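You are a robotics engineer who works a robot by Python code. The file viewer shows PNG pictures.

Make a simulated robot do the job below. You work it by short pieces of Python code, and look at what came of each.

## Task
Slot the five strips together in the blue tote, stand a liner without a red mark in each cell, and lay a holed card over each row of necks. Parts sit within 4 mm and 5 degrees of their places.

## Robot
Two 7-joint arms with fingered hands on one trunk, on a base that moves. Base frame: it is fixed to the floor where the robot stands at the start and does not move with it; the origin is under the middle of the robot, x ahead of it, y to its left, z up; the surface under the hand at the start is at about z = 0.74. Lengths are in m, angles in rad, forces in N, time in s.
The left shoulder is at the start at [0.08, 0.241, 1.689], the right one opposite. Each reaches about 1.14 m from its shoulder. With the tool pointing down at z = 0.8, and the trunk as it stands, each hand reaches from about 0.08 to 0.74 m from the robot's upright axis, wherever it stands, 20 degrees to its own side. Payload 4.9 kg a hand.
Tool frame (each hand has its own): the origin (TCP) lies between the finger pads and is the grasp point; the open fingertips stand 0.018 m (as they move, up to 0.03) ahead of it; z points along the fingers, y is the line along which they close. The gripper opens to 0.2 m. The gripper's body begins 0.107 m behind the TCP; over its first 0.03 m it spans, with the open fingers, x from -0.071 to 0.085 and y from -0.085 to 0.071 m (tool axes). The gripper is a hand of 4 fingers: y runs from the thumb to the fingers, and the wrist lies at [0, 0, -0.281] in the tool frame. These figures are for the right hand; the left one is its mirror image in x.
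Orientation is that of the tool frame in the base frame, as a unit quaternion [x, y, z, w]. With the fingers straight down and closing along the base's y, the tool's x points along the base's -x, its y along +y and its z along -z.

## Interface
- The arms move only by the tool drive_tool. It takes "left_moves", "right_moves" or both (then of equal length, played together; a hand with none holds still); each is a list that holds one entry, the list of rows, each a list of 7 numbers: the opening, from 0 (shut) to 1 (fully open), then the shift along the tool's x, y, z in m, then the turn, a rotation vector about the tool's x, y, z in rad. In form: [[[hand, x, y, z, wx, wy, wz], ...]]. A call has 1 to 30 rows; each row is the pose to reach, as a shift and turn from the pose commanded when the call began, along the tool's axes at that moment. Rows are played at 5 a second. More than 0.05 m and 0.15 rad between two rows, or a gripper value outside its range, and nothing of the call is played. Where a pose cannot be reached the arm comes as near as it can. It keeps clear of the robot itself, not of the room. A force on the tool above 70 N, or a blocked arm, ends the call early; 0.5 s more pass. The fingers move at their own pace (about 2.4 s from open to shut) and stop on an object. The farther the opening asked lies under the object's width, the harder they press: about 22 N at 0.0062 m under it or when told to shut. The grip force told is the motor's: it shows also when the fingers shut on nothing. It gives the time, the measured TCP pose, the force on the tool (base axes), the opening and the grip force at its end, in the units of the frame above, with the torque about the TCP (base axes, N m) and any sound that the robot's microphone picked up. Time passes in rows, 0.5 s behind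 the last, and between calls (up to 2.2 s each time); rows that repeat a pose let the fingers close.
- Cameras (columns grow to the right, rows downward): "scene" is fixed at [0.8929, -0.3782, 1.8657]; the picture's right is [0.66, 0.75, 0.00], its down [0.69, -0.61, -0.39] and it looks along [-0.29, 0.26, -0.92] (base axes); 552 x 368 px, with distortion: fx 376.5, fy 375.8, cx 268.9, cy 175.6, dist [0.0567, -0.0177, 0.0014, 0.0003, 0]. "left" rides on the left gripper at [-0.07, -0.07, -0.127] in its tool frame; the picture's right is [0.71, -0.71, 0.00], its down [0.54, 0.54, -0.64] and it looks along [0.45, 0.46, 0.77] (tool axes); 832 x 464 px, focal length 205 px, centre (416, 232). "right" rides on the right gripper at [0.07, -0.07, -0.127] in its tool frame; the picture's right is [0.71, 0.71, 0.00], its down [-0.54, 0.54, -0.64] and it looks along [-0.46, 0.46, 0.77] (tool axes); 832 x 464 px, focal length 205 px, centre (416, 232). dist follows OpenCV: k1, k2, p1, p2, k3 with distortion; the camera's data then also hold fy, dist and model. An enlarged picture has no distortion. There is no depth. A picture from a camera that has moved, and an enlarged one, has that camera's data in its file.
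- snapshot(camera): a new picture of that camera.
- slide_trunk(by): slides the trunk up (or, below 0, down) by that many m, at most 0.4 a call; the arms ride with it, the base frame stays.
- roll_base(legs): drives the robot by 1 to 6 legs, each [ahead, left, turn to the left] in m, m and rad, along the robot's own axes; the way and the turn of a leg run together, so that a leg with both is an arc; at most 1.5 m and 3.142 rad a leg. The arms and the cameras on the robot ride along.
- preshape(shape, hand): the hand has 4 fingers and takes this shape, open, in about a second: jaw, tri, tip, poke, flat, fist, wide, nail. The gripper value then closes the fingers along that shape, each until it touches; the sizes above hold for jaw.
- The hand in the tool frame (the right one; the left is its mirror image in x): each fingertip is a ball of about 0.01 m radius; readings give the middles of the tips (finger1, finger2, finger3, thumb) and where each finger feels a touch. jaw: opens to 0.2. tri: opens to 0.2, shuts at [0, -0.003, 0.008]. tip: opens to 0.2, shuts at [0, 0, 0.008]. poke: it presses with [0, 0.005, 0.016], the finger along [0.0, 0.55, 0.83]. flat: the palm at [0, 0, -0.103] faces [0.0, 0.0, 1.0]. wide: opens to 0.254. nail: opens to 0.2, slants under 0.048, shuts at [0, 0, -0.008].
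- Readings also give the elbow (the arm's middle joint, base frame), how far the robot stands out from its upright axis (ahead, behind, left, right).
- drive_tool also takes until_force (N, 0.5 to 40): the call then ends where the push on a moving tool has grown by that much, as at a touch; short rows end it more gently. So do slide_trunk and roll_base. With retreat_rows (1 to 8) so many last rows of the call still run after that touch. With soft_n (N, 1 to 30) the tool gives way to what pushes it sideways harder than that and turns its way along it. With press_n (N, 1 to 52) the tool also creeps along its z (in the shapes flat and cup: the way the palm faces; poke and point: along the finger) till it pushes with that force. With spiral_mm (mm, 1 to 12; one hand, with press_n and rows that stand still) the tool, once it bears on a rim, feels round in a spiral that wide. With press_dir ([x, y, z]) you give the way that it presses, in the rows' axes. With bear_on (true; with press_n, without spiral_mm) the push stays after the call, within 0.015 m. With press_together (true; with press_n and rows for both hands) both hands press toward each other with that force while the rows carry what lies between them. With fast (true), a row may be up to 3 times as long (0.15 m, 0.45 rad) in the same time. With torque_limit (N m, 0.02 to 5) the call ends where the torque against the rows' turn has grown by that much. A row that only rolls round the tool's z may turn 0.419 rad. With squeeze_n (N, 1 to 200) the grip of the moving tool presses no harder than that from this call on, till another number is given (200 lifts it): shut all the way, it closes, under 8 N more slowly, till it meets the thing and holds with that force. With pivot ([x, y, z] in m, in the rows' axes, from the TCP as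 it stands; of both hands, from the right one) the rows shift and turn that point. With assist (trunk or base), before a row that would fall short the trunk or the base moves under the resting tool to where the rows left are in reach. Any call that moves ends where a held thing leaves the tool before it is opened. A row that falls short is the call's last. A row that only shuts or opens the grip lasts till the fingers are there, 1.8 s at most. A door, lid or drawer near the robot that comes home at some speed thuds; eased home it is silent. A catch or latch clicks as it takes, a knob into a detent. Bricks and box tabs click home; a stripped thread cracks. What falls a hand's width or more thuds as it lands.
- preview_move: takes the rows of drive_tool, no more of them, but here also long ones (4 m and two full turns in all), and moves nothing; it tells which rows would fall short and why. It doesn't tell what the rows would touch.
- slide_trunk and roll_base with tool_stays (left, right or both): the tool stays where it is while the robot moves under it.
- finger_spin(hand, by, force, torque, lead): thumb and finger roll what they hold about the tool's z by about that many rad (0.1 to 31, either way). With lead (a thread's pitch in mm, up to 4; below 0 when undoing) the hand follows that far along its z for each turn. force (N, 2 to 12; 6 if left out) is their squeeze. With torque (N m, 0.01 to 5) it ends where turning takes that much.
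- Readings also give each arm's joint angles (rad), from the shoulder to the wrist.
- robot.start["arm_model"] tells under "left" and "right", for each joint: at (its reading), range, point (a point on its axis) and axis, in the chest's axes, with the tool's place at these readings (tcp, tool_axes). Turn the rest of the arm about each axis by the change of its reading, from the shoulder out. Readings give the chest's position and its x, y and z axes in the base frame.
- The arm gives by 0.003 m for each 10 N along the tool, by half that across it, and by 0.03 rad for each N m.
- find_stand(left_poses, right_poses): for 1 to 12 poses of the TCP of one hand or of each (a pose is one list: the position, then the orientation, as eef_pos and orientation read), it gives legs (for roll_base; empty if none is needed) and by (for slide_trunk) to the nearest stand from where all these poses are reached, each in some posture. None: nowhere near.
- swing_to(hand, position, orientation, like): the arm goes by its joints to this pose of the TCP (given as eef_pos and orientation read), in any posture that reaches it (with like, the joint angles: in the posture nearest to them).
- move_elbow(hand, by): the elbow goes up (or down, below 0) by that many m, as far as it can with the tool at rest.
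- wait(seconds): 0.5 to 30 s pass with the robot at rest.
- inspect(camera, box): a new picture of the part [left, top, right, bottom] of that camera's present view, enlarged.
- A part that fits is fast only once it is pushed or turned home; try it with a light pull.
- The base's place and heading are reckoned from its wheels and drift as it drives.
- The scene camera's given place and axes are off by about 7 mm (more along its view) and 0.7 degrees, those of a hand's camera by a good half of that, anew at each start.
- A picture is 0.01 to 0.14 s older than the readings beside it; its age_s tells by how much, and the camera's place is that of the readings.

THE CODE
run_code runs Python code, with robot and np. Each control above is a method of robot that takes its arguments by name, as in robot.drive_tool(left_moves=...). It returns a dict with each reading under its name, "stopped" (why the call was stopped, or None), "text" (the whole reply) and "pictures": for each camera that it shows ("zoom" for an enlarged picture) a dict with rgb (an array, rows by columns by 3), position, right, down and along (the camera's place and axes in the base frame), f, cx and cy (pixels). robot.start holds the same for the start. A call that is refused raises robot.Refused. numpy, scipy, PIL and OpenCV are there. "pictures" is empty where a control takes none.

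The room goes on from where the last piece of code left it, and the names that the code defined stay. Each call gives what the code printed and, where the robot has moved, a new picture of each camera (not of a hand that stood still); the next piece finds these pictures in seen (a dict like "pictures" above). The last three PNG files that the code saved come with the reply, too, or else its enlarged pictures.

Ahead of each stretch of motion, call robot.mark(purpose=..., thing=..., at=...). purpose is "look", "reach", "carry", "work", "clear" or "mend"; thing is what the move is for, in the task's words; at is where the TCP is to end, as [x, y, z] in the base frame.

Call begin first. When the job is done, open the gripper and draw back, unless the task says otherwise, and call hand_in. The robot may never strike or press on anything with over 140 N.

Request:
begin()

```text
The code runs in /workdir/runs/start0.
time: 0.0
left_eef_pos: [0.6608, 0.1508, 1.1298]
left_orientation: [0.001, 1.0, 0.0, 0.0]
left_ft_force: [-1.3, 0.3, 0.3]
left_moment: [-0.01, -0.01, -0.04]
left_width: 0.1998
left_grip_force: 0.1
left_shape: jaw
left_fingertips: [[-0.1103, -0.0004, 0.0082], [0.0001, 0.1101, 0.0081], [0.1097, 0.0001, 0.0082], [-0.0001, -0.1105, 0.0079]]
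left_joint angles: [-0.175, 0.342, 0.028, 1.648, -0.01, -1.988, 1.716]
left_elbow: [0.2673, 0.207, 1.281]
right_eef_pos: [0.4758, -0.4033, 1.0523]
right_orientation: [0.0, 1.0, 0.0, -0.001]
right_ft_force: [-0.2, 0.6, -0.1]
right_moment: [0.0, -0.02, -0.01]
right_width: 0.1998
right_grip_force: 0.0
right_shape: jaw
right_fingertips: [[0.1083, -0.0003, 0.0082], [-0.0006, 0.109, 0.007], [-0.1091, 0.0, 0.0081], [0.0007, -0.1102, 0.0068]]
right_joint angles: [0.262, -0.051, 0.124, 1.95, 0.007, -1.897, -1.955]
right_elbow: [0.0992, -0.2488, 1.241]
trunk travel left (down, up): [-0.707, 0.133]
robot x, y, heading: [0.0051, 0.003, -0.001]
stands out: [0.781, 0.3, 0.33, 0.524]
chest position: [0.0069, -0.0015, 1.6891]
chest axes: [[1.0, 0.0, -0.0033], [0.0, 1.0, 0.0007], [0.0033, -0.0007, 1.0]]
at 0 s; pictures: scene, right, left
```

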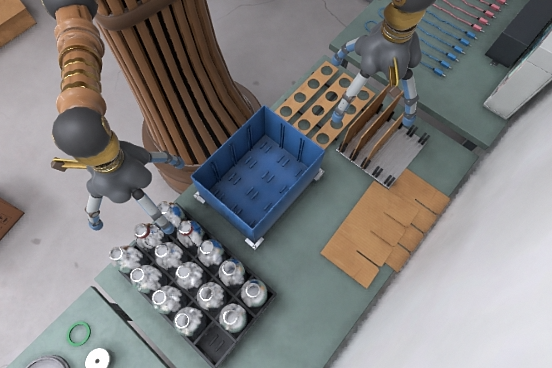

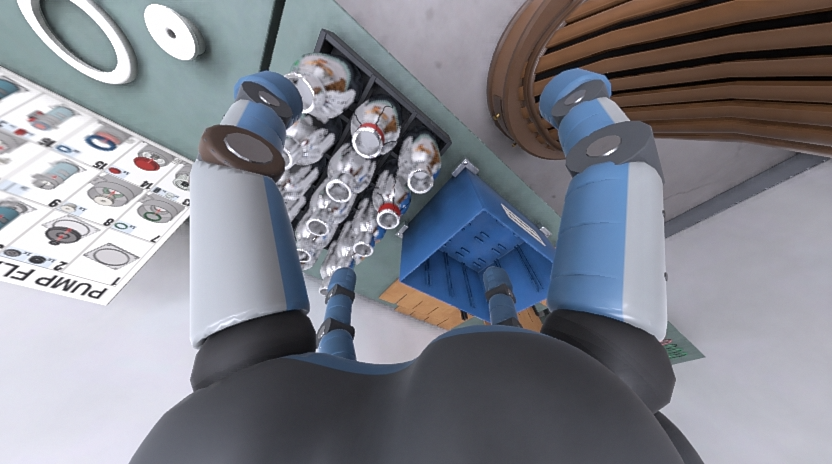

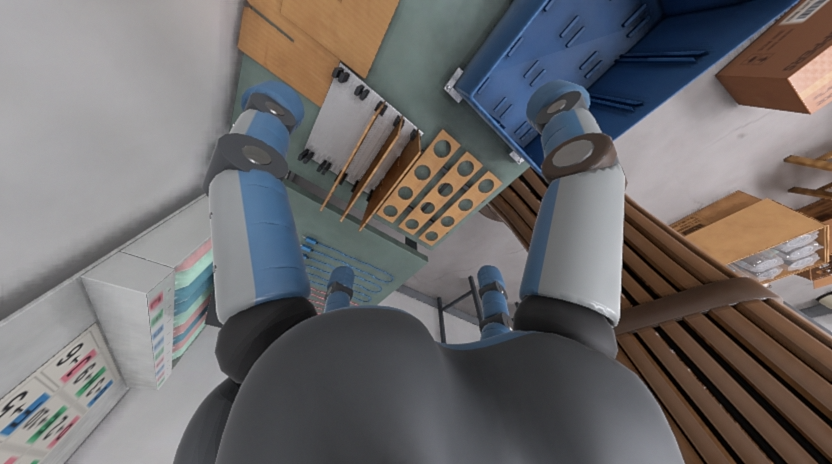

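```python
from PIL import Image
import cv2, json
print(robot.start.keys())
for k,v in robot.start['pictures'].items():
    print(k, {a:(b if a!='rgb' else b.shape) for a,b in v.items()})
print(robot.start['arm_model'])
r1=robot.inspect(camera='scene', box=[180,90,340,260])
r2=robot.inspect(camera='scene', box=[270,50,460,200])
r3=robot.inspect(camera='scene', box=[100,190,290,368])
for r in (r1,r2,r3):
    print({a:(b if a!='rgb' else b.shape) for a,b in r['pictures']['zoom'].items()})
```

```text
dict_keys(['stopped', 'text', 'time', 'left_eef_pos', 'left_orientation', 'left_ft_force', 'left_moment', 'left_width', 'left_grip_force', 'left_shape', 'left_fingertips', 'left_joint angles', 'left_elbow', 'right_eef_pos', 'right_orientation', 'right_ft_force', 'right_moment', 'right_width', 'right_grip_force', 'right_shape', 'right_fingertips', 'right_joint angles', 'right_elbow', 'trunk travel left (down, up)', 'robot x, y, heading', 'stands out', 'chest position', 'chest axes', 'pictures', 'arm_model'])
scene {'position': array([ 0.8929, -0.3782,  1.8657]), 'right': array([0.6645, 0.7473, 0.    ]), 'down': array([ 0.6886, -0.6123, -0.3885]), 'along': array([-0.2903,  0.2582, -0.9214]), 'f': 376.5, 'cx': 268.9, 'cy': 175.6, 'fy': 375.8, 'dist': array([ 0.0567, -0.0177,  0.0014,  0.0003,  0.    ]), 'model': 'radial', 'age_s': 0.117, 'rgb': (368, 552, 3)}
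right {'position': array([ 0.405 , -0.4733,  1.1779]), 'right': array([-7.074e-01,  7.068e-01,  6.000e-04]), 'down': array([0.5426, 0.5424, 0.6414]), 'along': array([ 0.4531,  0.4541, -0.7672]), 'f': 204.6, 'cx': 416.0, 'cy': 232.0, 'age_s': 0.116, 'rgb': (464, 832, 3)}
left {'position': array([0.7299, 0.083 , 1.2557]), 'right': array([-0.707 , -0.7072,  0.    ]), 'down': array([-0.5408,  0.5408,  0.6443]), 'along': array([-0.4556,  0.4555, -0.7648]), 'f': 204.6, 'cx': 416.0, 'cy': 232.0, 'age_s': 0.113, 'rgb': (464, 832, 3)}
{'left': {'at': [-0.17366, 0.34261, 0.02705, 1.64811, -0.0103, -1.98845, 1.71479], 'range': [[-1.8675, 1.8675], [-1.15192, 2.16421], [-2.56563, 2.56563], [0.03491, 2.56563], [-2.86234, 2.86234], [-2.00713, 2.00713], [-3.00197, 3.00197]], 'point': [[0.0741, 0.2422, 0.1105], [0.0744, 0.2421, 0.0002], [0.1193, 0.2342, -0.126], [0.2624, 0.2102, -0.4064], [0.3983, 0.1901, -0.3899], [0.6516, 0.1533, -0.2747], [0.652, 0.1533, -0.3447]], 'axis': [[-0.0033, 0.0007, 1.0], [-0.1728, -0.985, 0.0001], [-0.3341, 0.0587, 0.9407], [-0.1477, -0.989, 0.0093], [-0.9024, 0.1309, -0.4106], [-0.1435, -0.9896, -0.0001], [-0.0055, 0.0007, 1.0]], 'slides': [False, False, False, False, False, False, False], 'tcp': [0.6532, 0.1531, -0.5554], 'tool_axes': [[-1.0, 0.0, -0.0055], [0.0, 1.0, -0.0007], [0.0055, -0.0007, -1.0]]}, 'right': {'at': [0.2625, -0.05096, 0.12374, 1.94953, 0.0075, -1.89682, -1.95442], 'range': [[-1.8675, 1.8675], [-1.15192, 2.16421], [-2.56563, 2.56563], [0.03491, 2.56563], [-2.86234, 2.86234], [-2.00713, 2.00713], [-3.00197, 3.00197]], 'point': [[0.0741, -0.2397, 0.1109], [0.0744, -0.2398, 0.0006], [0.0683, -0.2381, -0.1335], [0.0922, -0.2498, -0.4481], [0.2204, -0.3019, -0.4443], [0.4665, -0.4013, -0.3529], [0.4669, -0.4014, -0.4229]], 'axis': [[0.0033,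 -0.0007, -1.0], [-0.2595, -0.9658, -0.0002], [-0.046, 0.0126, -0.9989], [-0.3765, -0.9264, 0.0057], [0.8767, -0.3543, 0.3254], [-0.3743, -0.9273, -0.0014], [0.0055, -0.0007, -1.0]], 'slides': [False, False, False, False, False, False, False], 'tcp': [0.468, -0.4015, -0.6336], 'tool_axes': [[-1.0, -0.0001, -0.0055], [-0.0001, 1.0, -0.0007], [0.0055, -0.0007, -1.0]]}}
{'position': array([ 0.8929, -0.3782,  1.8657]), 'right': array([0.6645, 0.7473, 0.    ]), 'down': array([ 0.6886, -0.6123, -0.3885]), 'along': array([-0.2903,  0.2582, -0.9214]), 'f': 825.2, 'cx': 295.3, 'cy': 187.5, 'age_s': 0.117, 'rgb': (372, 552, 3)}
{'position': array([ 0.8929, -0.3782,  1.8657]), 'right': array([0.6645, 0.7473, 0.    ]), 'down': array([ 0.6886, -0.6123, -0.3885]), 'along': array([-0.2903,  0.2582, -0.9214]), 'f': 936.6, 'cx': 40.2, 'cy': 311.4, 'age_s': 0.117, 'rgb': (372, 552, 3)}
{'position': array([ 0.8929, -0.3782,  1.8657]), 'right': array([0.6645, 0.7473, 0.    ]), 'down': array([ 0.6886, -0.6123, -0.3885]), 'along': array([-0.2903,  0.2582, -0.9214]), 'f': 798.0, 'cx': 430.8, 'cy': -30.1, 'age_s': 0.117, 'rgb': (372, 552, 3)}
at 0 s; pictures: 002_zoom.png, 003_zoom.png, 004_zoom.png
```

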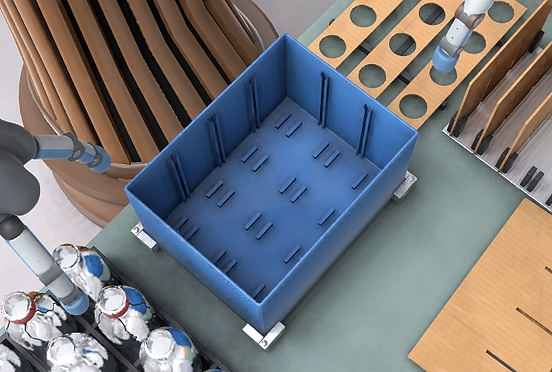

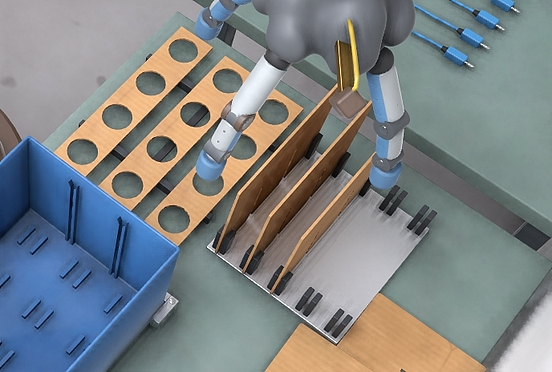

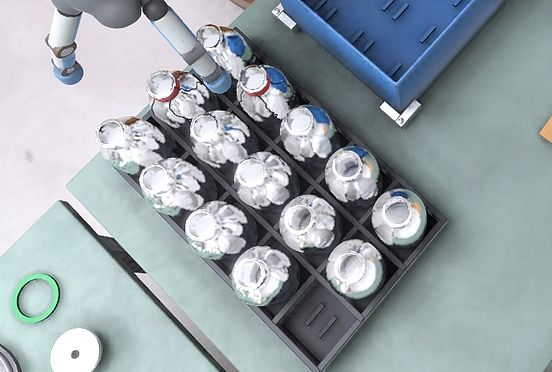

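```python
import os
def save(p,name,scale=1):
    im=Image.fromarray(p['rgb'])
    if scale!=1: im=im.resize((int(im.width*scale),int(im.height*scale)),Image.LANCZOS)
    im.save(name)
def zoom(cam,box,name=None,scale=2):
    r=robot.inspect(camera=cam, box=list(box))
    p=r['pictures']['zoom']
    if name: save(p,name,scale)
    return p
Z={}
Z['flat']=zoom('scene',[310,165,460,295],'a.png')
Z['rack']=zoom('scene',[325,75,445,195],'b.png')
Z['lrack']=zoom('left',[270,40,510,260],'c.png')
```

```text
at 0 s; pictures: a.png, b.png, c.png
```

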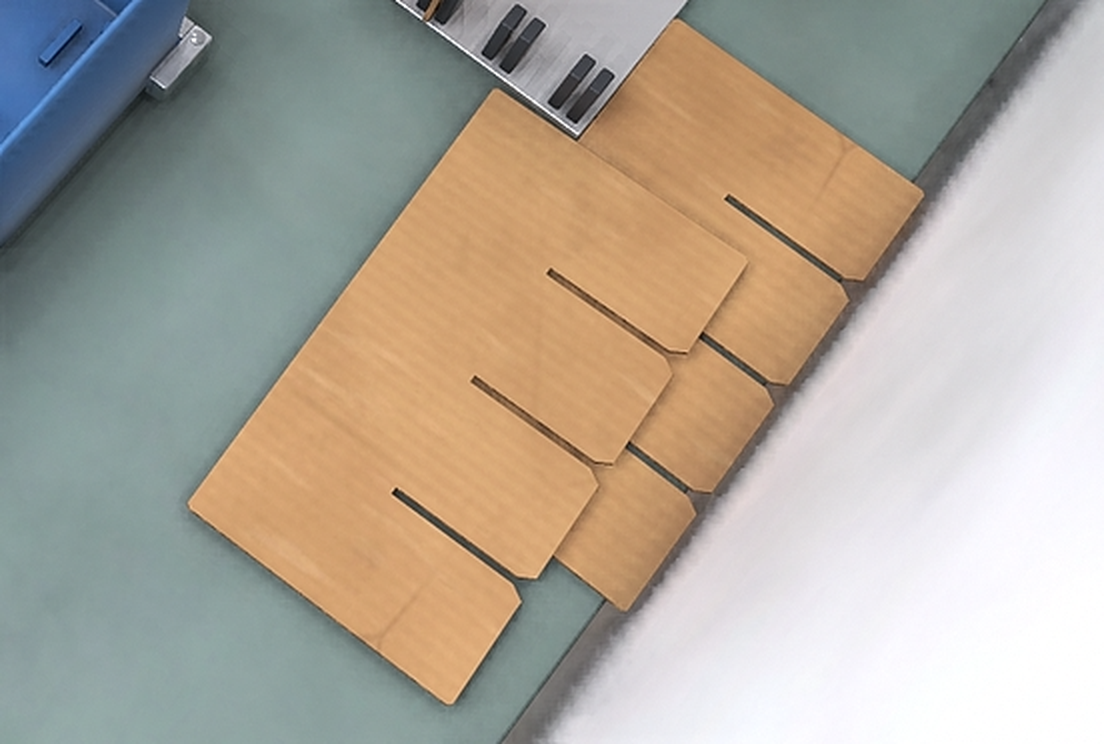

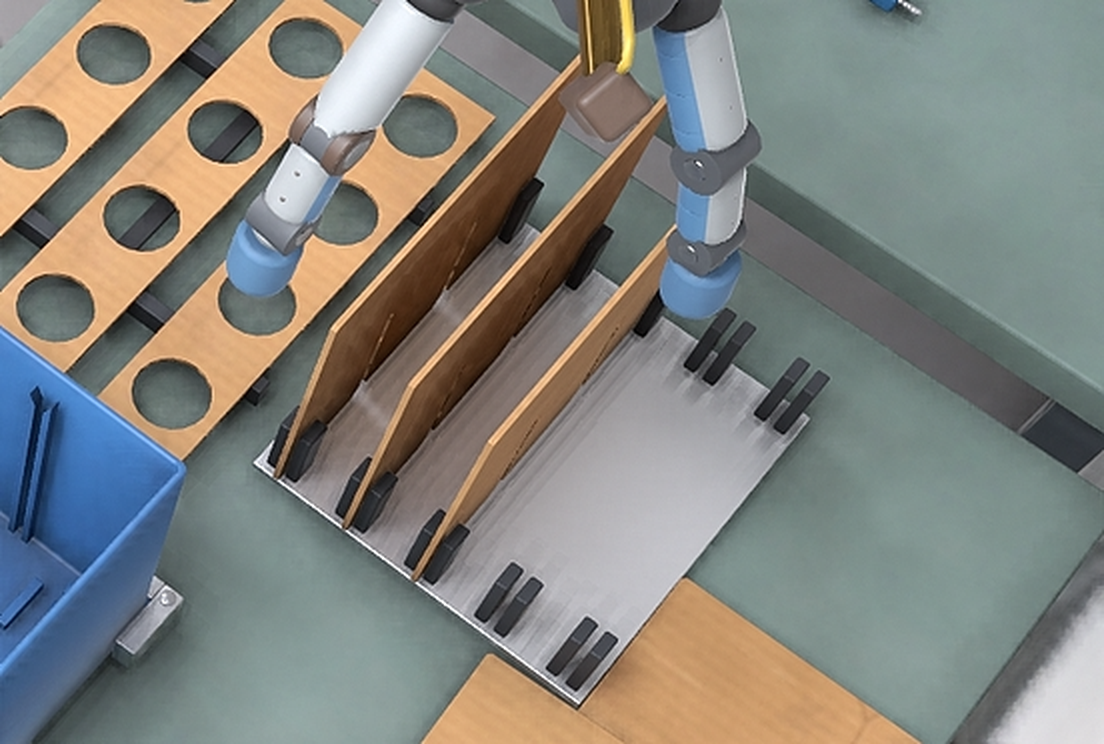

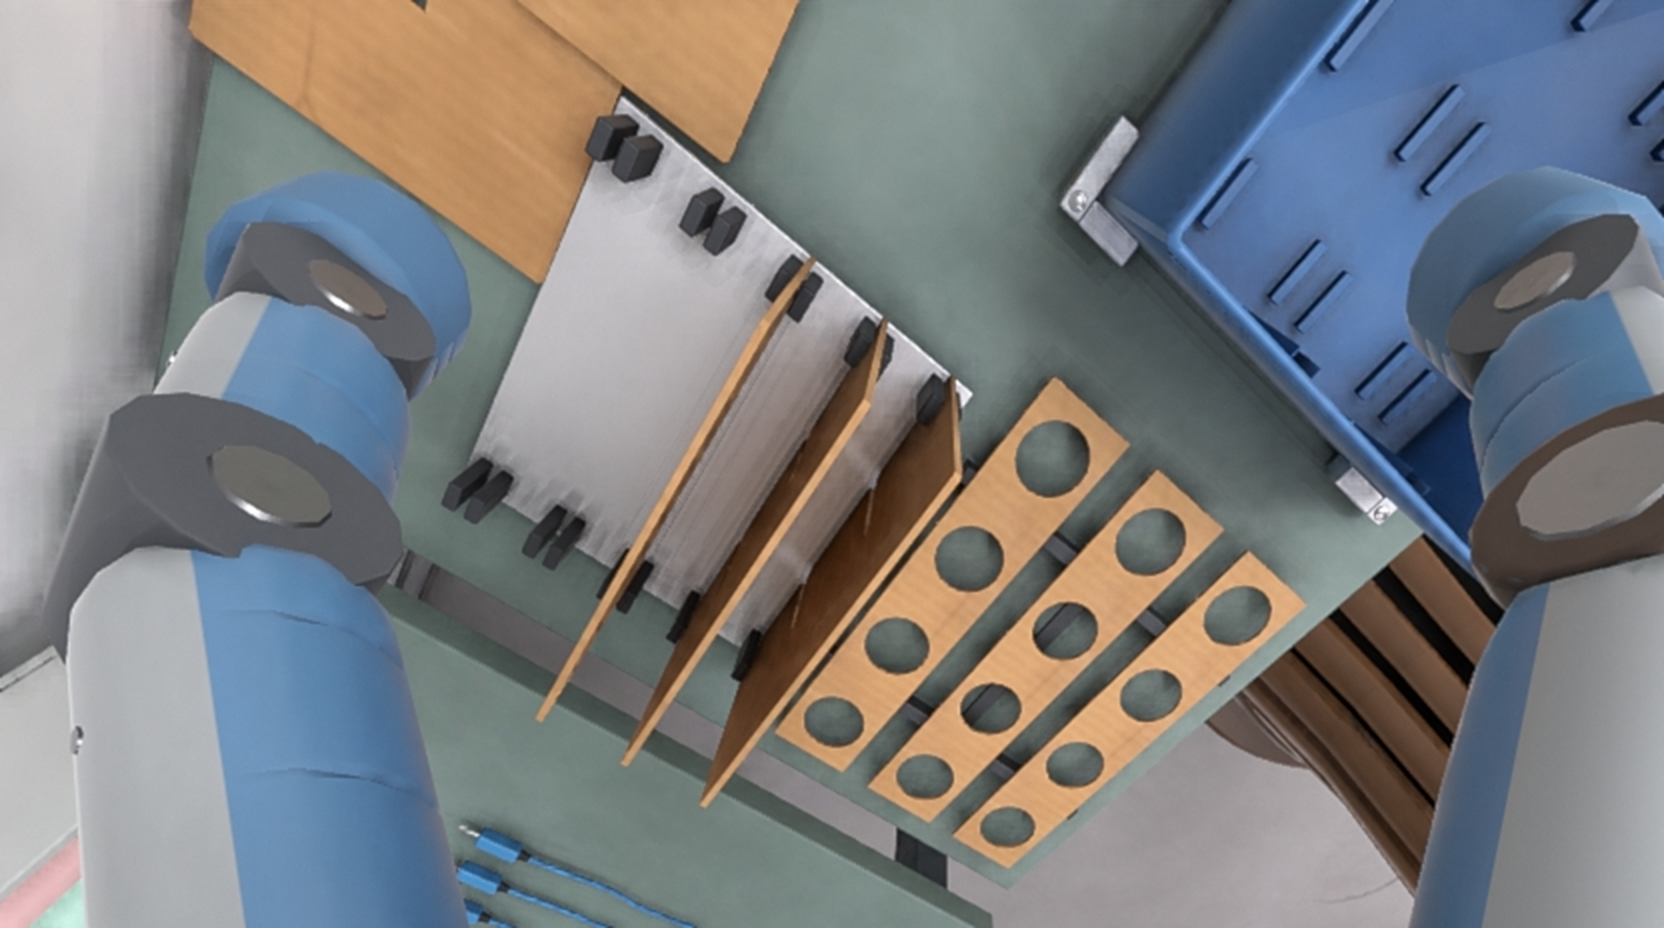

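```python
from scipy.spatial.transform import Rotation as Rot
from scipy.optimize import least_squares
np.set_printoptions(precision=4, suppress=True, linewidth=150)
def proj(p,X):
    X=np.atleast_2d(np.asarray(X,float))
    d=X-p['position']
    z=d@p['along']; x=d@p['right']/z; y=d@p['down']/z
    if 'dist' in p:
        k1,k2,p1,p2,k3=p['dist']; r2=x*x+y*y
        s=1+k1*r2+k2*r2**2+k3*r2**3
        x,y=x*s+2*p1*x*y+p2*(r2+2*x*x), y*s+p1*(r2+2*y*y)+2*p2*x*y
    return np.stack([p['cx']+p['f']*x, p['cy']+p.get('fy',p['f'])*y],-1)
def ray(p,uv):
    x=(uv[0]-p['cx'])/p['f']; y=(uv[1]-p['cy'])/p.get('fy',p['f'])
    if 'dist' in p:
        q=cv2.undistortPoints(np.array([[[x,y]]]),np.eye(3),np.array(p['dist']))[0,0]; x,y=q
    d=p['along']+x*p['right']+y*p['down']
    return np.array(p['position']), d/np.linalg.norm(d)
def onz(p,uv,z):
    o,d=ray(p,uv); return o+d*(z-o[2])/d[2]
def onplane(p,uv,ax,val):
    o,d=ray(p,uv); return o+d*(val-o[ax])/d[ax]
def tri(obs):
    A=np.zeros((3,3));b=np.zeros(3)
    R=[ray(p,uv) for p,uv in obs]
    for o,d in R:
        M=np.eye(3)-np.outer(d,d);A+=M;b+=M@o
    X=np.linalg.solve(A,b)
    return X,[np.linalg.norm(np.cross(X-o,d)) for o,d in R]
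def s2(uv,s=2):  # saved-picture pixel -> picture pixel
    return ((uv[0]+0.5)/s-0.5,(uv[1]+0.5)/s-0.5)
def ortho(p,xr,yr,z,res=0.001,grid=0.05,name=None):
    # picture: up = +x, left = +y
    xs=np.arange(xr[1],xr[0],-res); ys=np.arange(yr[1],yr[0],-res)
    Yg,Xg=np.meshgrid(ys,xs)
    P=np.stack([Xg.ravel(),Yg.ravel(),np.full(Xg.size,z)],-1)
    uv=proj(p,P).astype(np.float32)
    bad=((P-p['position'])@p['along'])<0.01
    uv[bad]=-10
    im=cv2.remap(np.ascontiguousarray(p['rgb']),uv[:,0].reshape(Xg.shape),uv[:,1].reshape(Xg.shape),cv2.INTER_CUBIC)
    if grid:
        ov=im.copy()
        for x in np.arange(np.ceil(xr[0]/grid)*grid,xr[1],grid):
            r=int(round((xr[1]-x)/res)); cv2.line(ov,(0,r),(im.shape[1],r),(255,255,0),1); cv2.putText(im,'%.2f'%x,(2,r-2),0,0.4,(255,0,0),1);cv2.putText(ov,'%.2f'%x,(2,r-2),0,0.4,(255,0,0),1)
        for y in np.arange(np.ceil(yr[0]/grid)*grid,yr[1],grid):
            c=int(round((yr[1]-y)/res)); cv2.line(ov,(c,0),(c,im.shape[0]),(255,255,0),1); cv2.putText(im,'%.2f'%y,(c+2,12),0,0.4,(255,0,0),1);cv2.putText(ov,'%.2f'%y,(c+2,12),0,0.4,(255,0,0),1)
        im=cv2.addWeighted(im,0.7,ov,0.3,0)
    if name: Image.fromarray(im).save(name)
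    return im
S0=robot.start['pictures']
ortho(S0['scene'],(0.2,1.05),(-0.65,0.6),0.74,name='a.png')
ortho(S0['left'],(0.2,1.05),(-0.65,0.6),0.74,name='b.png')
ortho(S0['right'],(0.2,1.05),(-0.65,0.6),0.74,name='c.png')
```

```text
at 0 s; pictures: a.png, b.png, c.png
```

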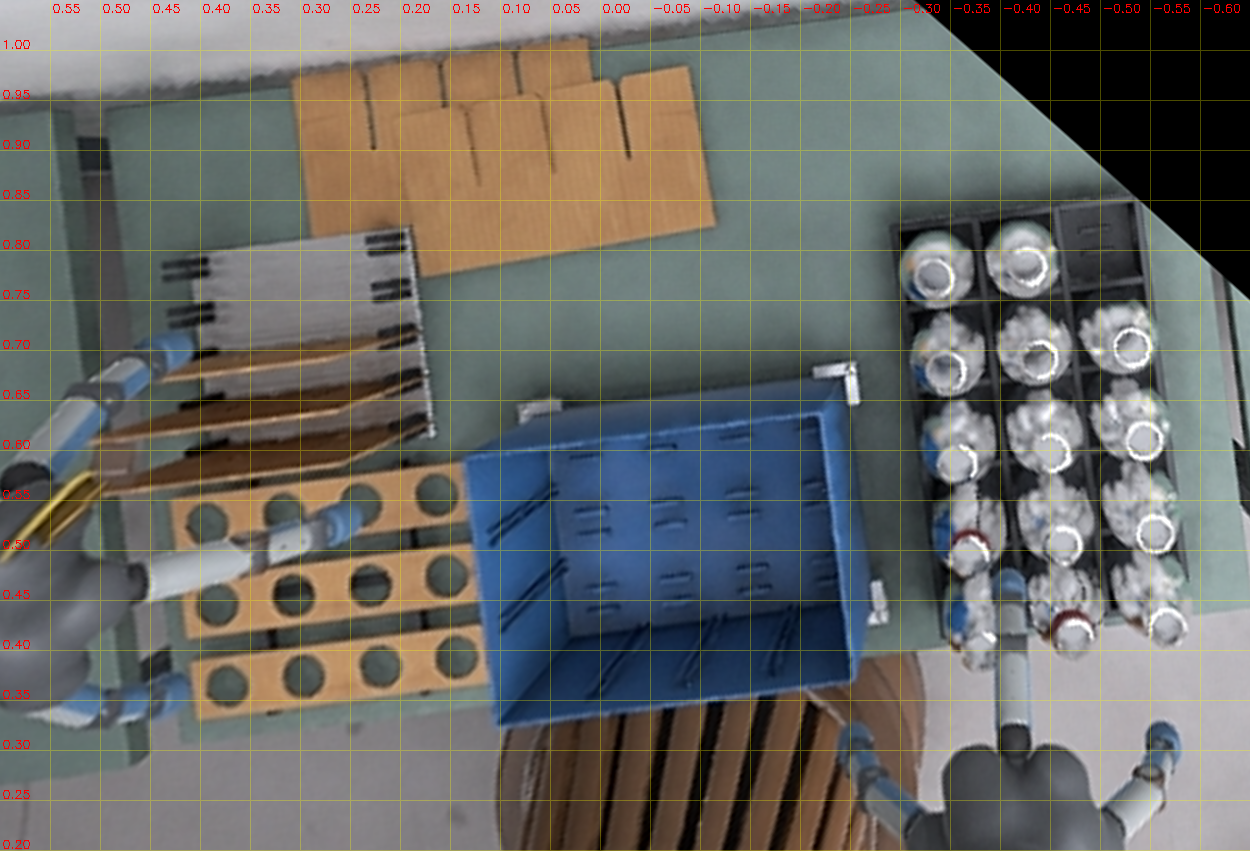

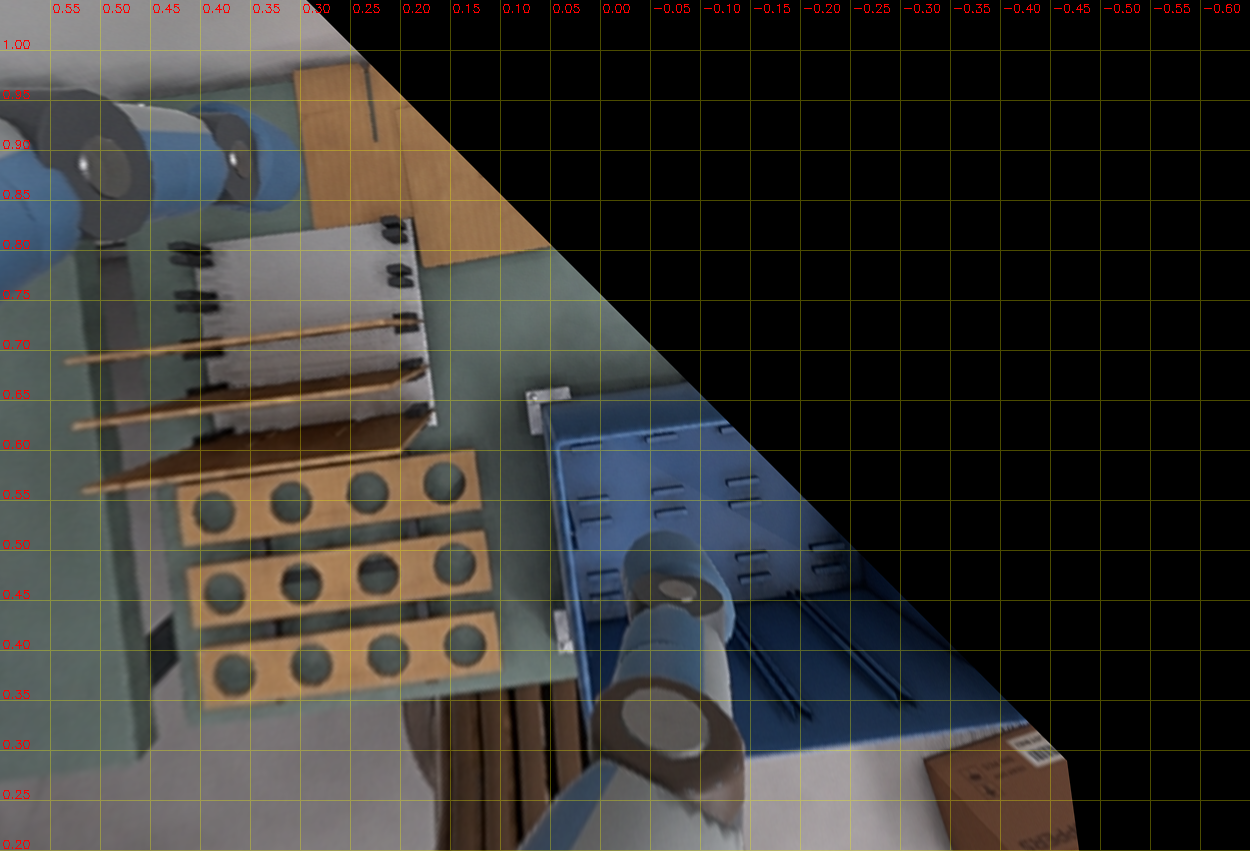

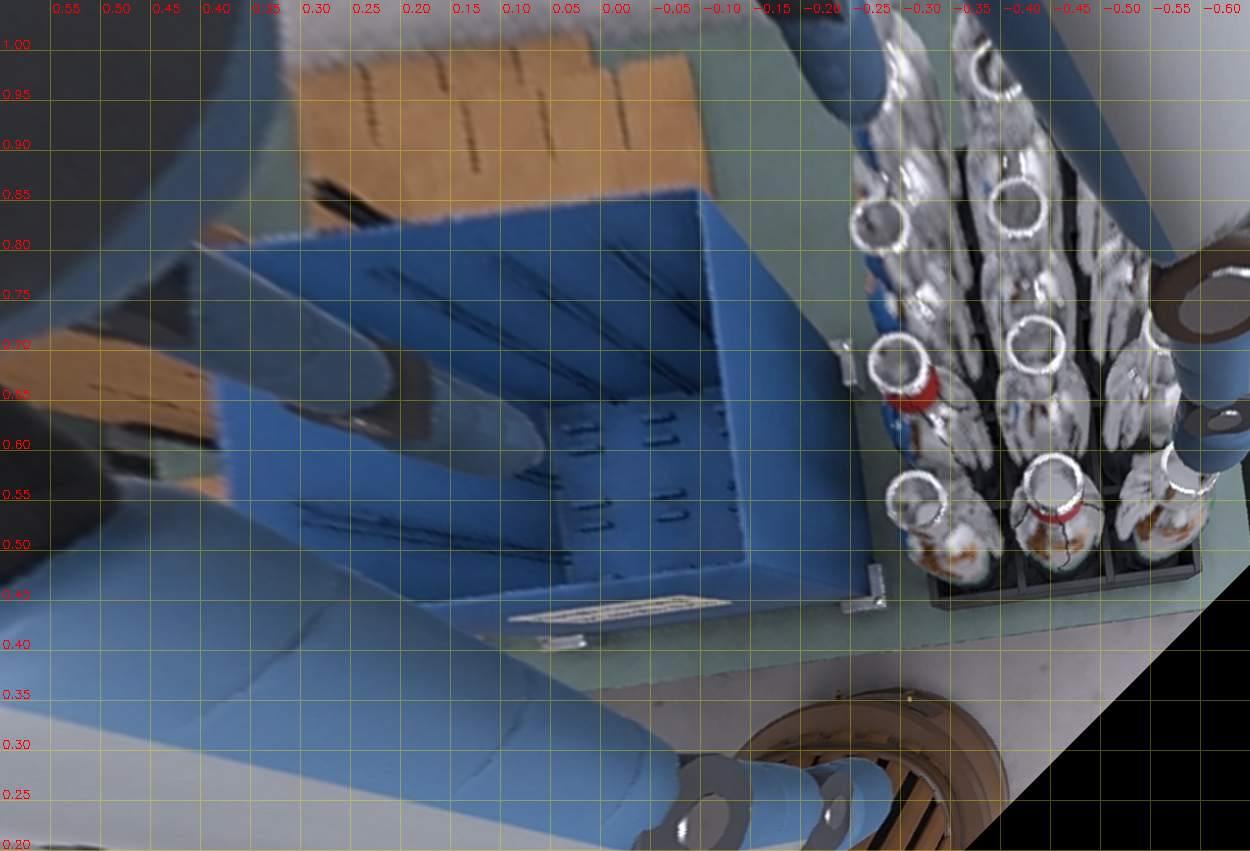

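```python
import time
def mosaic(cam,box,k=4):
    # virtual pinhole picture of box (in picture px), k times enlarged
    W,H=(552,368) if cam=='scene' else (832,464)
    tw,th=W/k,H/k
    l,t,r,b=box
    nx=max(1,int(np.ceil((r-l)/(tw*0.85)))); ny=max(1,int(np.ceil((b-t)/(th*0.85))))
    tiles=[]
    for i in range(nx):
        for j in range(ny):
            cx=l+(i+0.5)*(r-l)/nx; cy=t+(j+0.5)*(b-t)/ny
            x0=min(max(cx-tw/2,0),W-tw); y0=min(max(cy-th/2,0),H-th)
            tiles.append(robot.inspect(camera=cam,box=[int(x0),int(y0),int(x0+tw),int(y0+th)])['pictures']['zoom'])
    f0,cx0,cy0=(376.5,268.9,175.6) if cam=='scene' else (204.6,416.,232.)
    out=dict(tiles[0]); out['f']=f0*k; out['cx']=(cx0-l)*k; out['cy']=(cy0-t)*k
    w,h=int((r-l)*k),int((b-t)*k)
    acc=np.zeros((h,w,3),np.float32); ws=np.zeros((h,w),np.float32)
    U,V=np.meshgrid(np.arange(w,dtype=np.float32),np.arange(h,dtype=np.float32))
    for p in tiles:
        u=((U-out['cx'])/out['f']*p['f']+p['cx']).astype(np.float32); v=((V-out['cy'])/out['f']*p['f']+p['cy']).astype(np.float32)
        hh,ww=p['rgb'].shape[:2]
        wt=np.clip(np.minimum(np.minimum(u,ww-1-u),np.minimum(v,hh-1-v)),0,30)
        acc+=cv2.remap(np.ascontiguousarray(p['rgb']),u,v,cv2.INTER_CUBIC).astype(np.float32)*wt[...,None]; ws+=wt
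    out['rgb']=(acc/np.maximum(ws,1e-6)[...,None]).clip(0,255).astype(np.uint8)
    return out
t=time.time()
M0={}
M0['scene']=mosaic('scene',[90,40,470,368],5)
print(time.time()-t)
M0['left']=mosaic('left',[220,0,720,280],4)
M0['right']=mosaic('right',[260,10,600,350],4)
print(time.time()-t)
save(M0['scene'],'a.png');save(M0['left'],'b.png');save(M0['right'],'c.png')
```

```text
13.440945148468018
23.388049125671387
at 0 s; pictures: a.png, b.png, c.png
```

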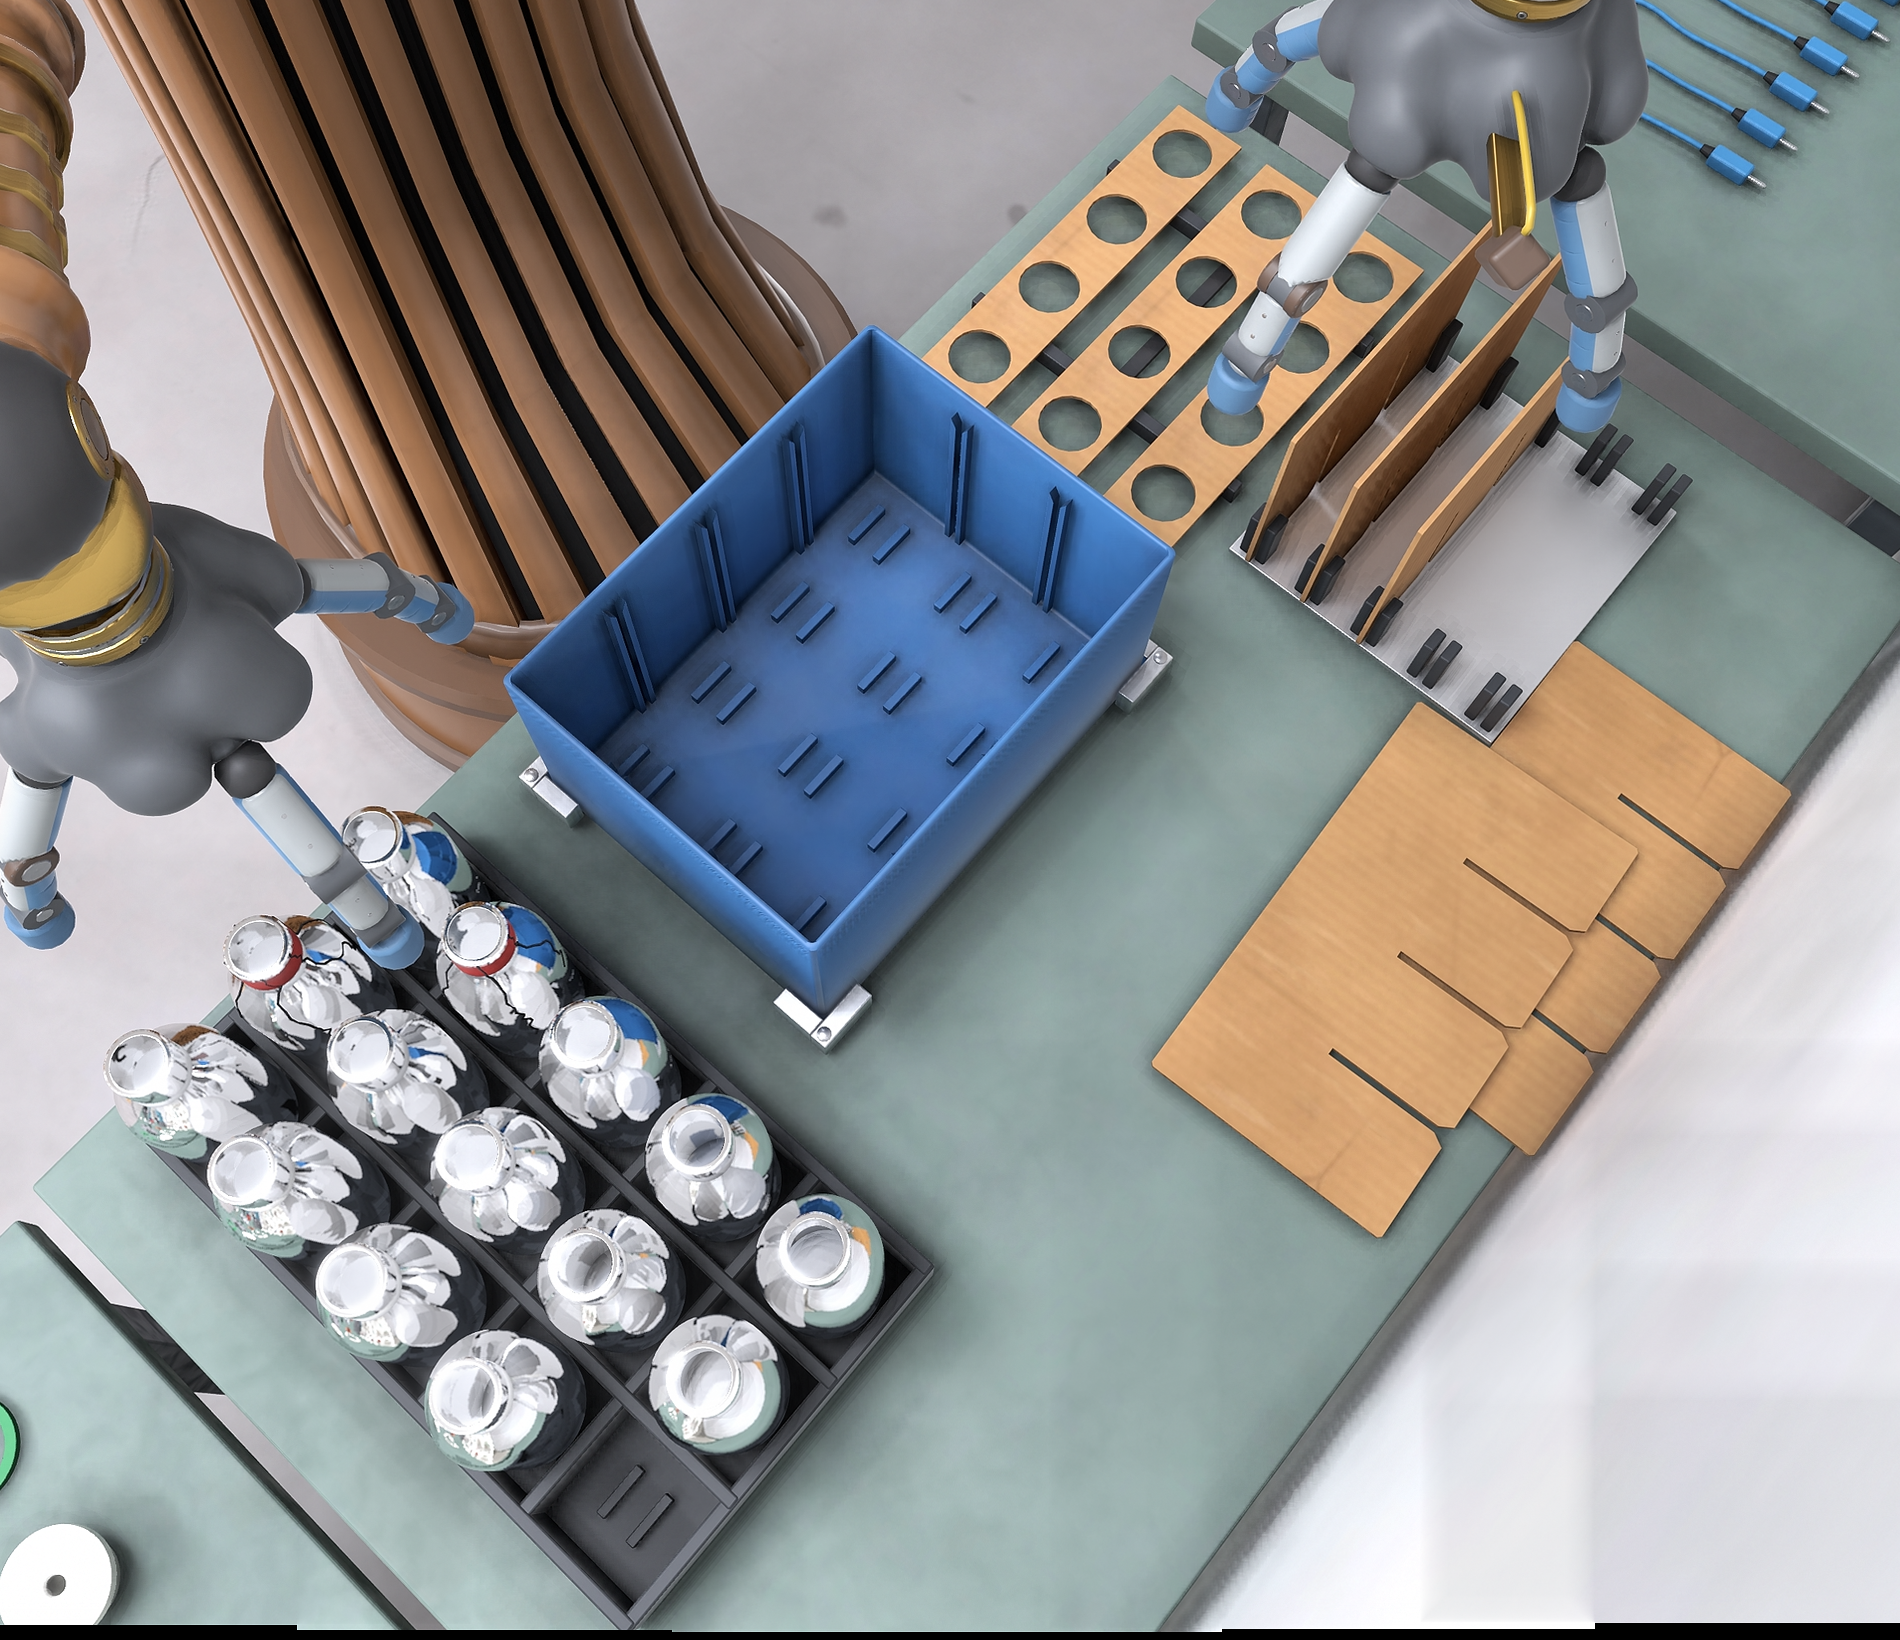

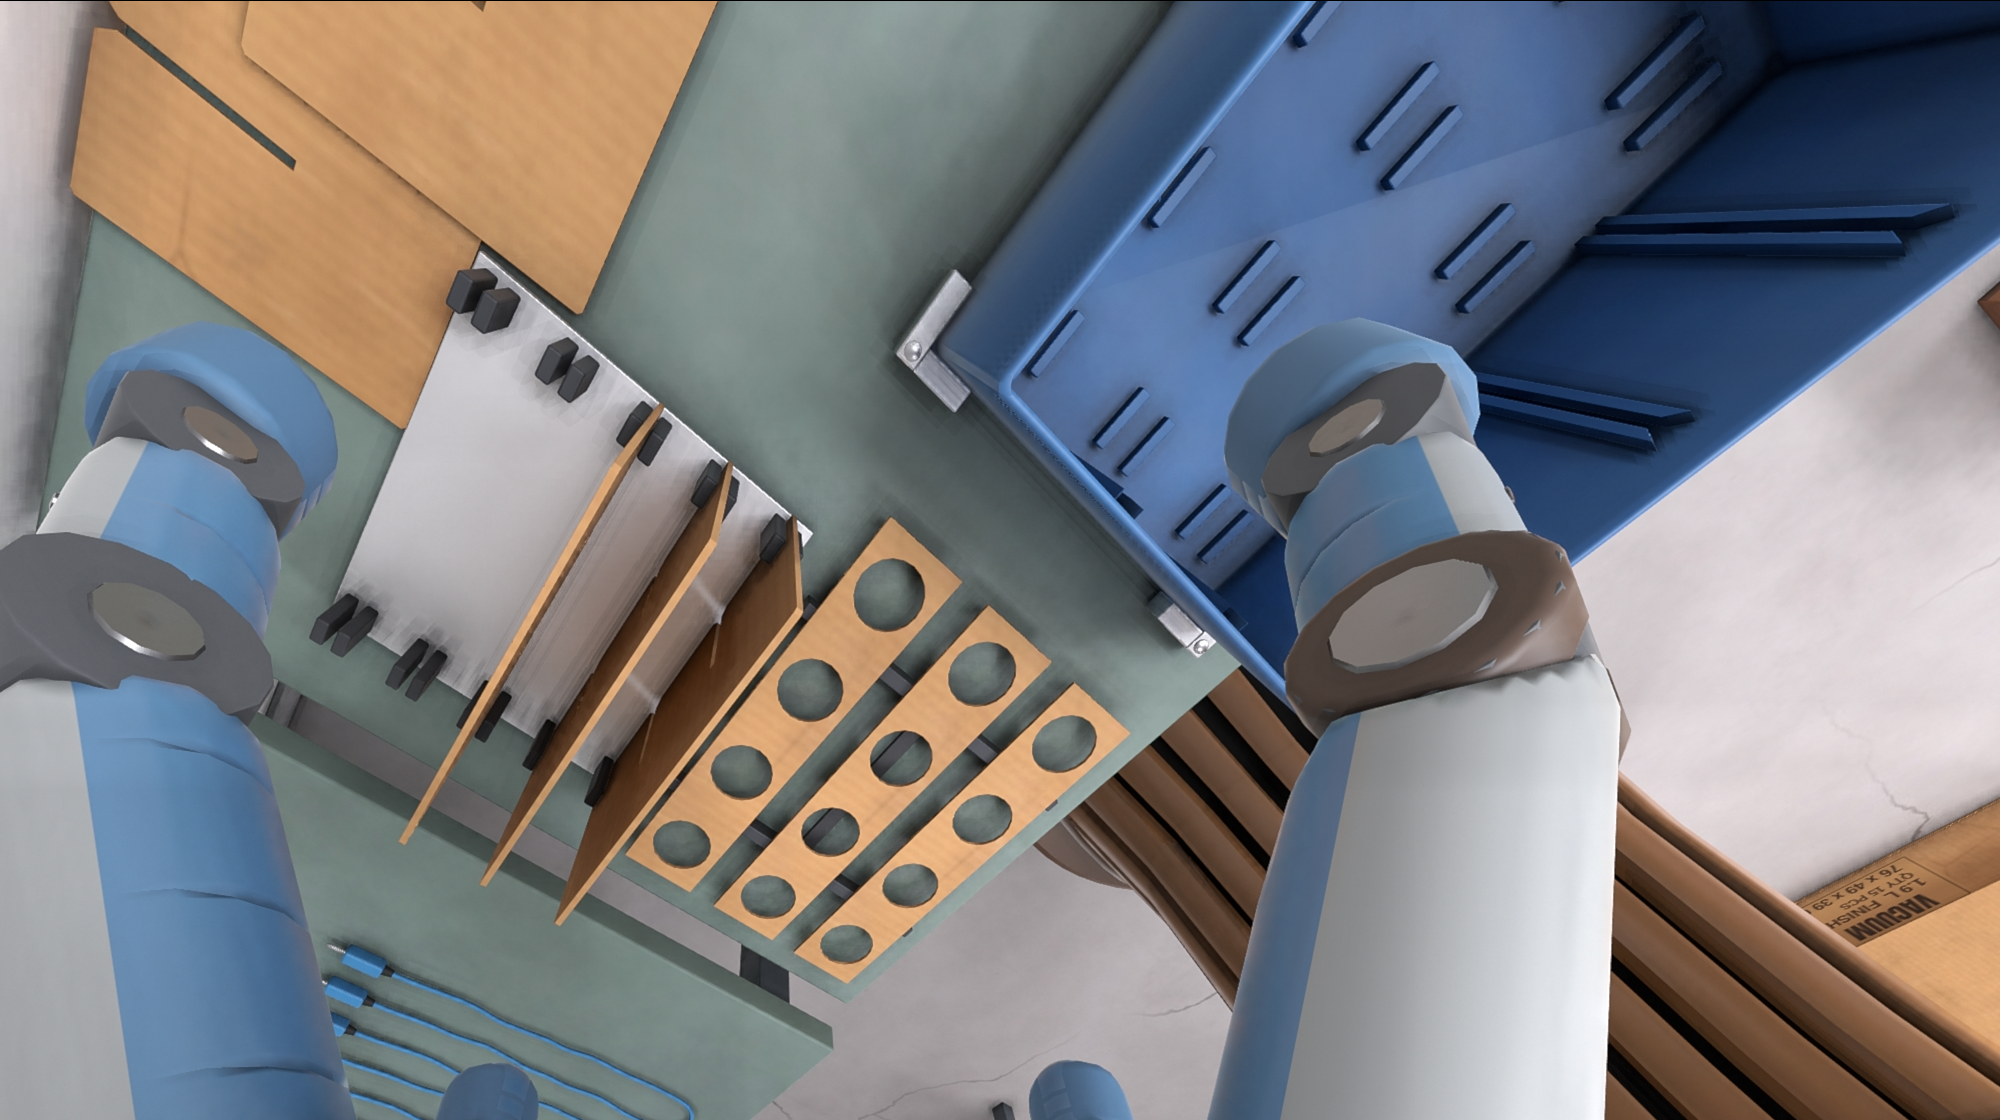

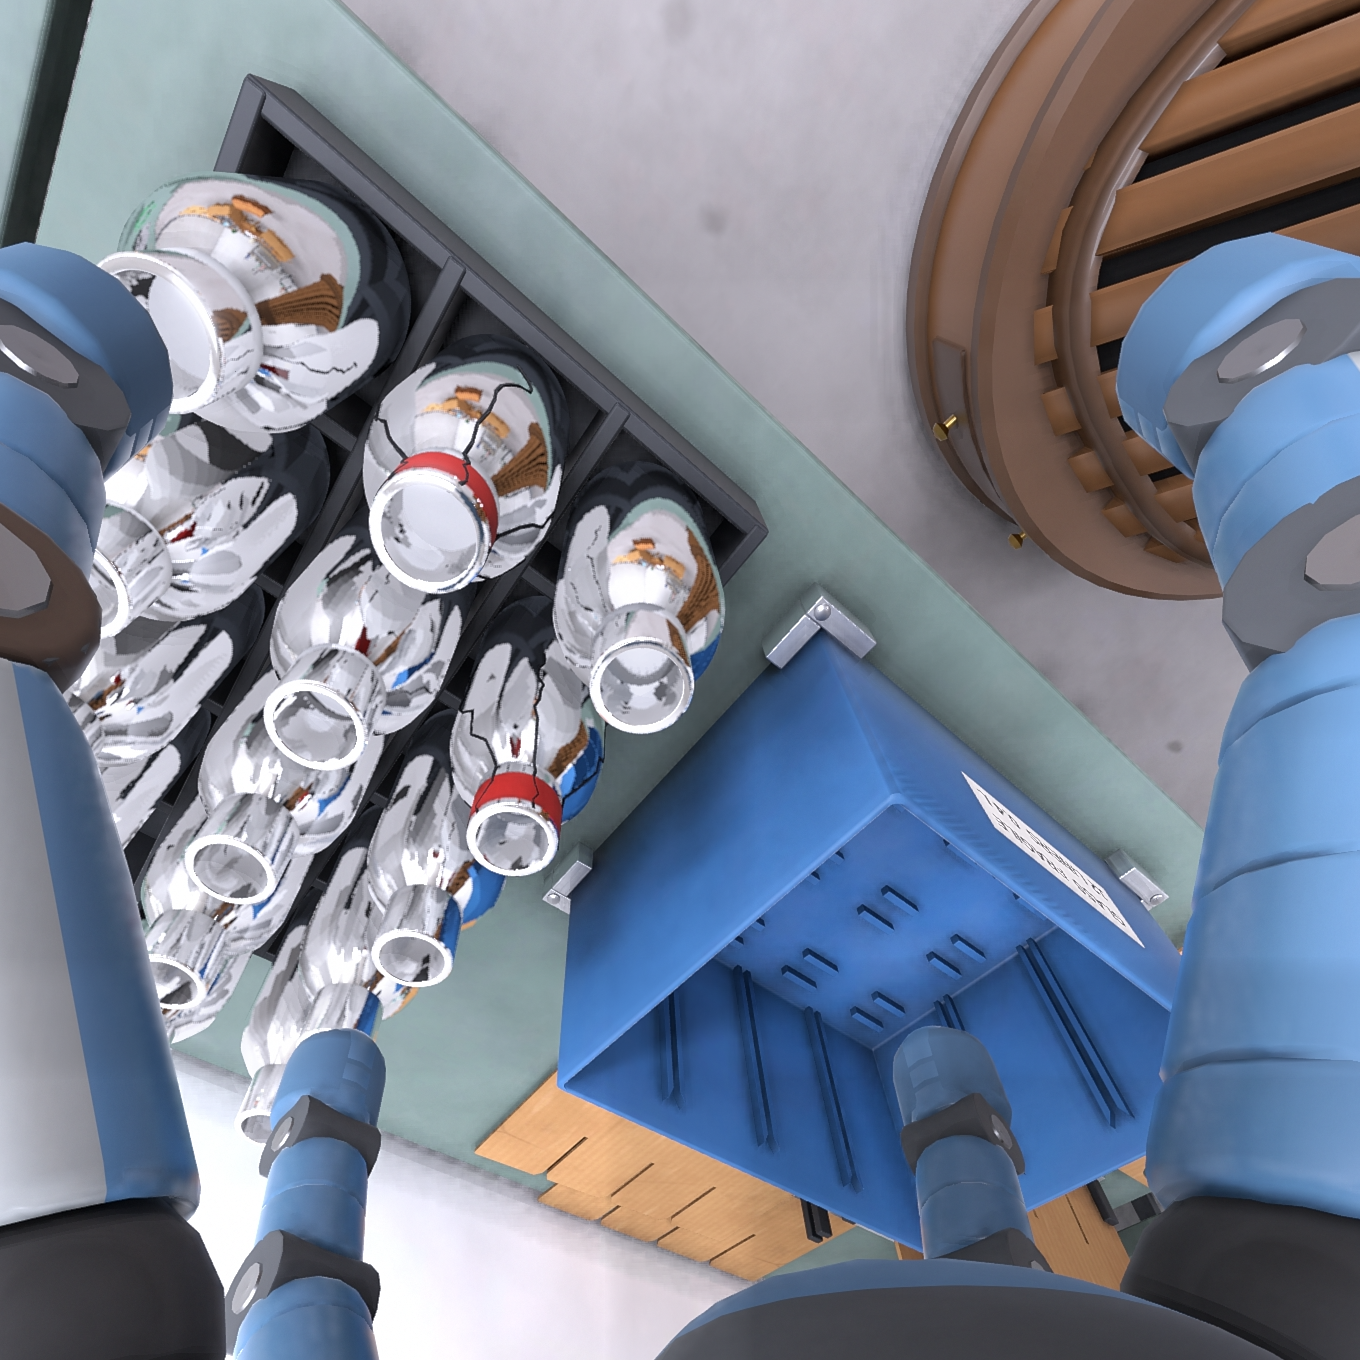

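```python
def pose(r,h):
    return np.array(r[h+'_eef_pos']),Rot.from_quat(r[h+'_orientation'])
def tips(r,h):
    p,R=pose(r,h); return p+R.apply(np.array(r[h+'_fingertips']))
print(tips(robot.start,'left'),tips(robot.start,'right'))
OB={
'brFL':dict(scene=(1160,657),left=(913,351)),
'brNL':dict(left=(1201,646),right=(1158,898)),
'brNR':dict(scene=(531,775),right=(821,609)),
'brFR':dict(scene=(824,1033),right=(555,897)),
'rimFL':dict(scene=(1171,551),left=(1008,385)),
'rimNR':dict(scene=(509,681),right=(893,797)),
'rimFR':dict(scene=(813,946),right=(562,1086)),
'h00':dict(scene=(1182,153),left=(846,943)),'h01':dict(scene=(1116,219),left=(910,885)),'h02':dict(scene=(1048,286),left=(982,818)),'h03':dict(scene=(978,356),left=(1064,743)),
'h10':dict(scene=(1271,214),left=(768,897)),'h11':dict(scene=(1205,281),left=(830,831)),'h12':dict(scene=(1138,351),left=(901,758)),'h13':dict(scene=(1068,423),left=(981,674)),
'h20':dict(scene=(1363,277),left=(681,844)),'h23':dict(scene=(1163,492),left=(888,594)),
'loFL':dict(scene=(1791,792),left=(71,191)),'loNL':dict(scene=(1579,641),left=(403,430)),'loS1':dict(scene=(1620,797),left=(294,165)),
'upNL':dict(scene=(1420,702),left=(582,314)),'upFL':dict(scene=(1638,848),left=(242,53)),'upFR':dict(scene=(1382,1237),right=(475,1153)),
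'upS3':dict(scene=(1331,1052),right=(585,1138)),'upS2':dict(scene=(1400,956),right=(652,1164)),'upS1':dict(scene=(1466,862),right=(714,1188),left=(478,8)),
's1R':dict(scene=(1293,443),left=(800,610)),'s2R':dict(scene=(1353,488),left=(712,543)),'s3R':dict(scene=(1422,530),left=(620,468)),
'plNR':dict(scene=(1229,546),left=(812,535)),'plFR':dict(scene=(1490,742),left=(480,250)),
'n00':dict(scene=(372,838),right=(641,686)),'n10':dict(scene=(476,933),right=(512,838)),'n20':dict(scene=(583,1036),right=(412,957)),
'n01':dict(scene=(257,950),right=(428,530)),'n11':dict(scene=(362,1050),right=(316,723)),'n21':dict(scene=(473,1155),right=(230,868)),
'tabNL':dict(scene=(1171,76),left=(848,1002)),
}
def adj(p,d):  # d: 3 shift, 3 rotvec (base axes)
    q=dict(p); R=Rot.from_rotvec(d[3:]); q['position']=p['position']+d[:3]
    for k in ('right','down','along'): q[k]=R.apply(p[k])
    return q
tl=tips(robot.start,'left'); tr=tips(robot.start,'right')
print(proj(M0['scene'],tl),proj(M0['scene'],tr))
print(proj(M0['left'],tl),proj(M0['right'],tr))
```

```text
[[0.7711 0.1502 1.1216]
 [0.6609 0.2609 1.1217]
 [0.5511 0.1511 1.1216]
 [0.6607 0.0403 1.1219]] [[ 0.3675 -0.4036  1.0443]
 [ 0.4764 -0.2943  1.0453]
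 [ 0.5849 -0.4033  1.044 ]
 [ 0.4751 -0.5135  1.0455]]
[[1583.7424  418.2264]
 [1557.8675  140.6217]
 [1238.5859  125.6499]
 [1240.9797  399.8512]] [[126.8965 621.4042]
 [445.9761 637.2329]
 [393.8084 952.523 ]
 [ 47.8058 932.3679]]
[[ 235.7014  410.3694]
 [ 490.6615 1107.6244]
 [1081.743  1107.3719]
 [1350.0451  413.9691]] [[1153.0499  411.2899]
 [ 912.5795 1080.9454]
 [ 329.0667 1076.1934]
 [  68.7738  399.4524]]
at 0 s; pictures: none, as the robot has not moved
```

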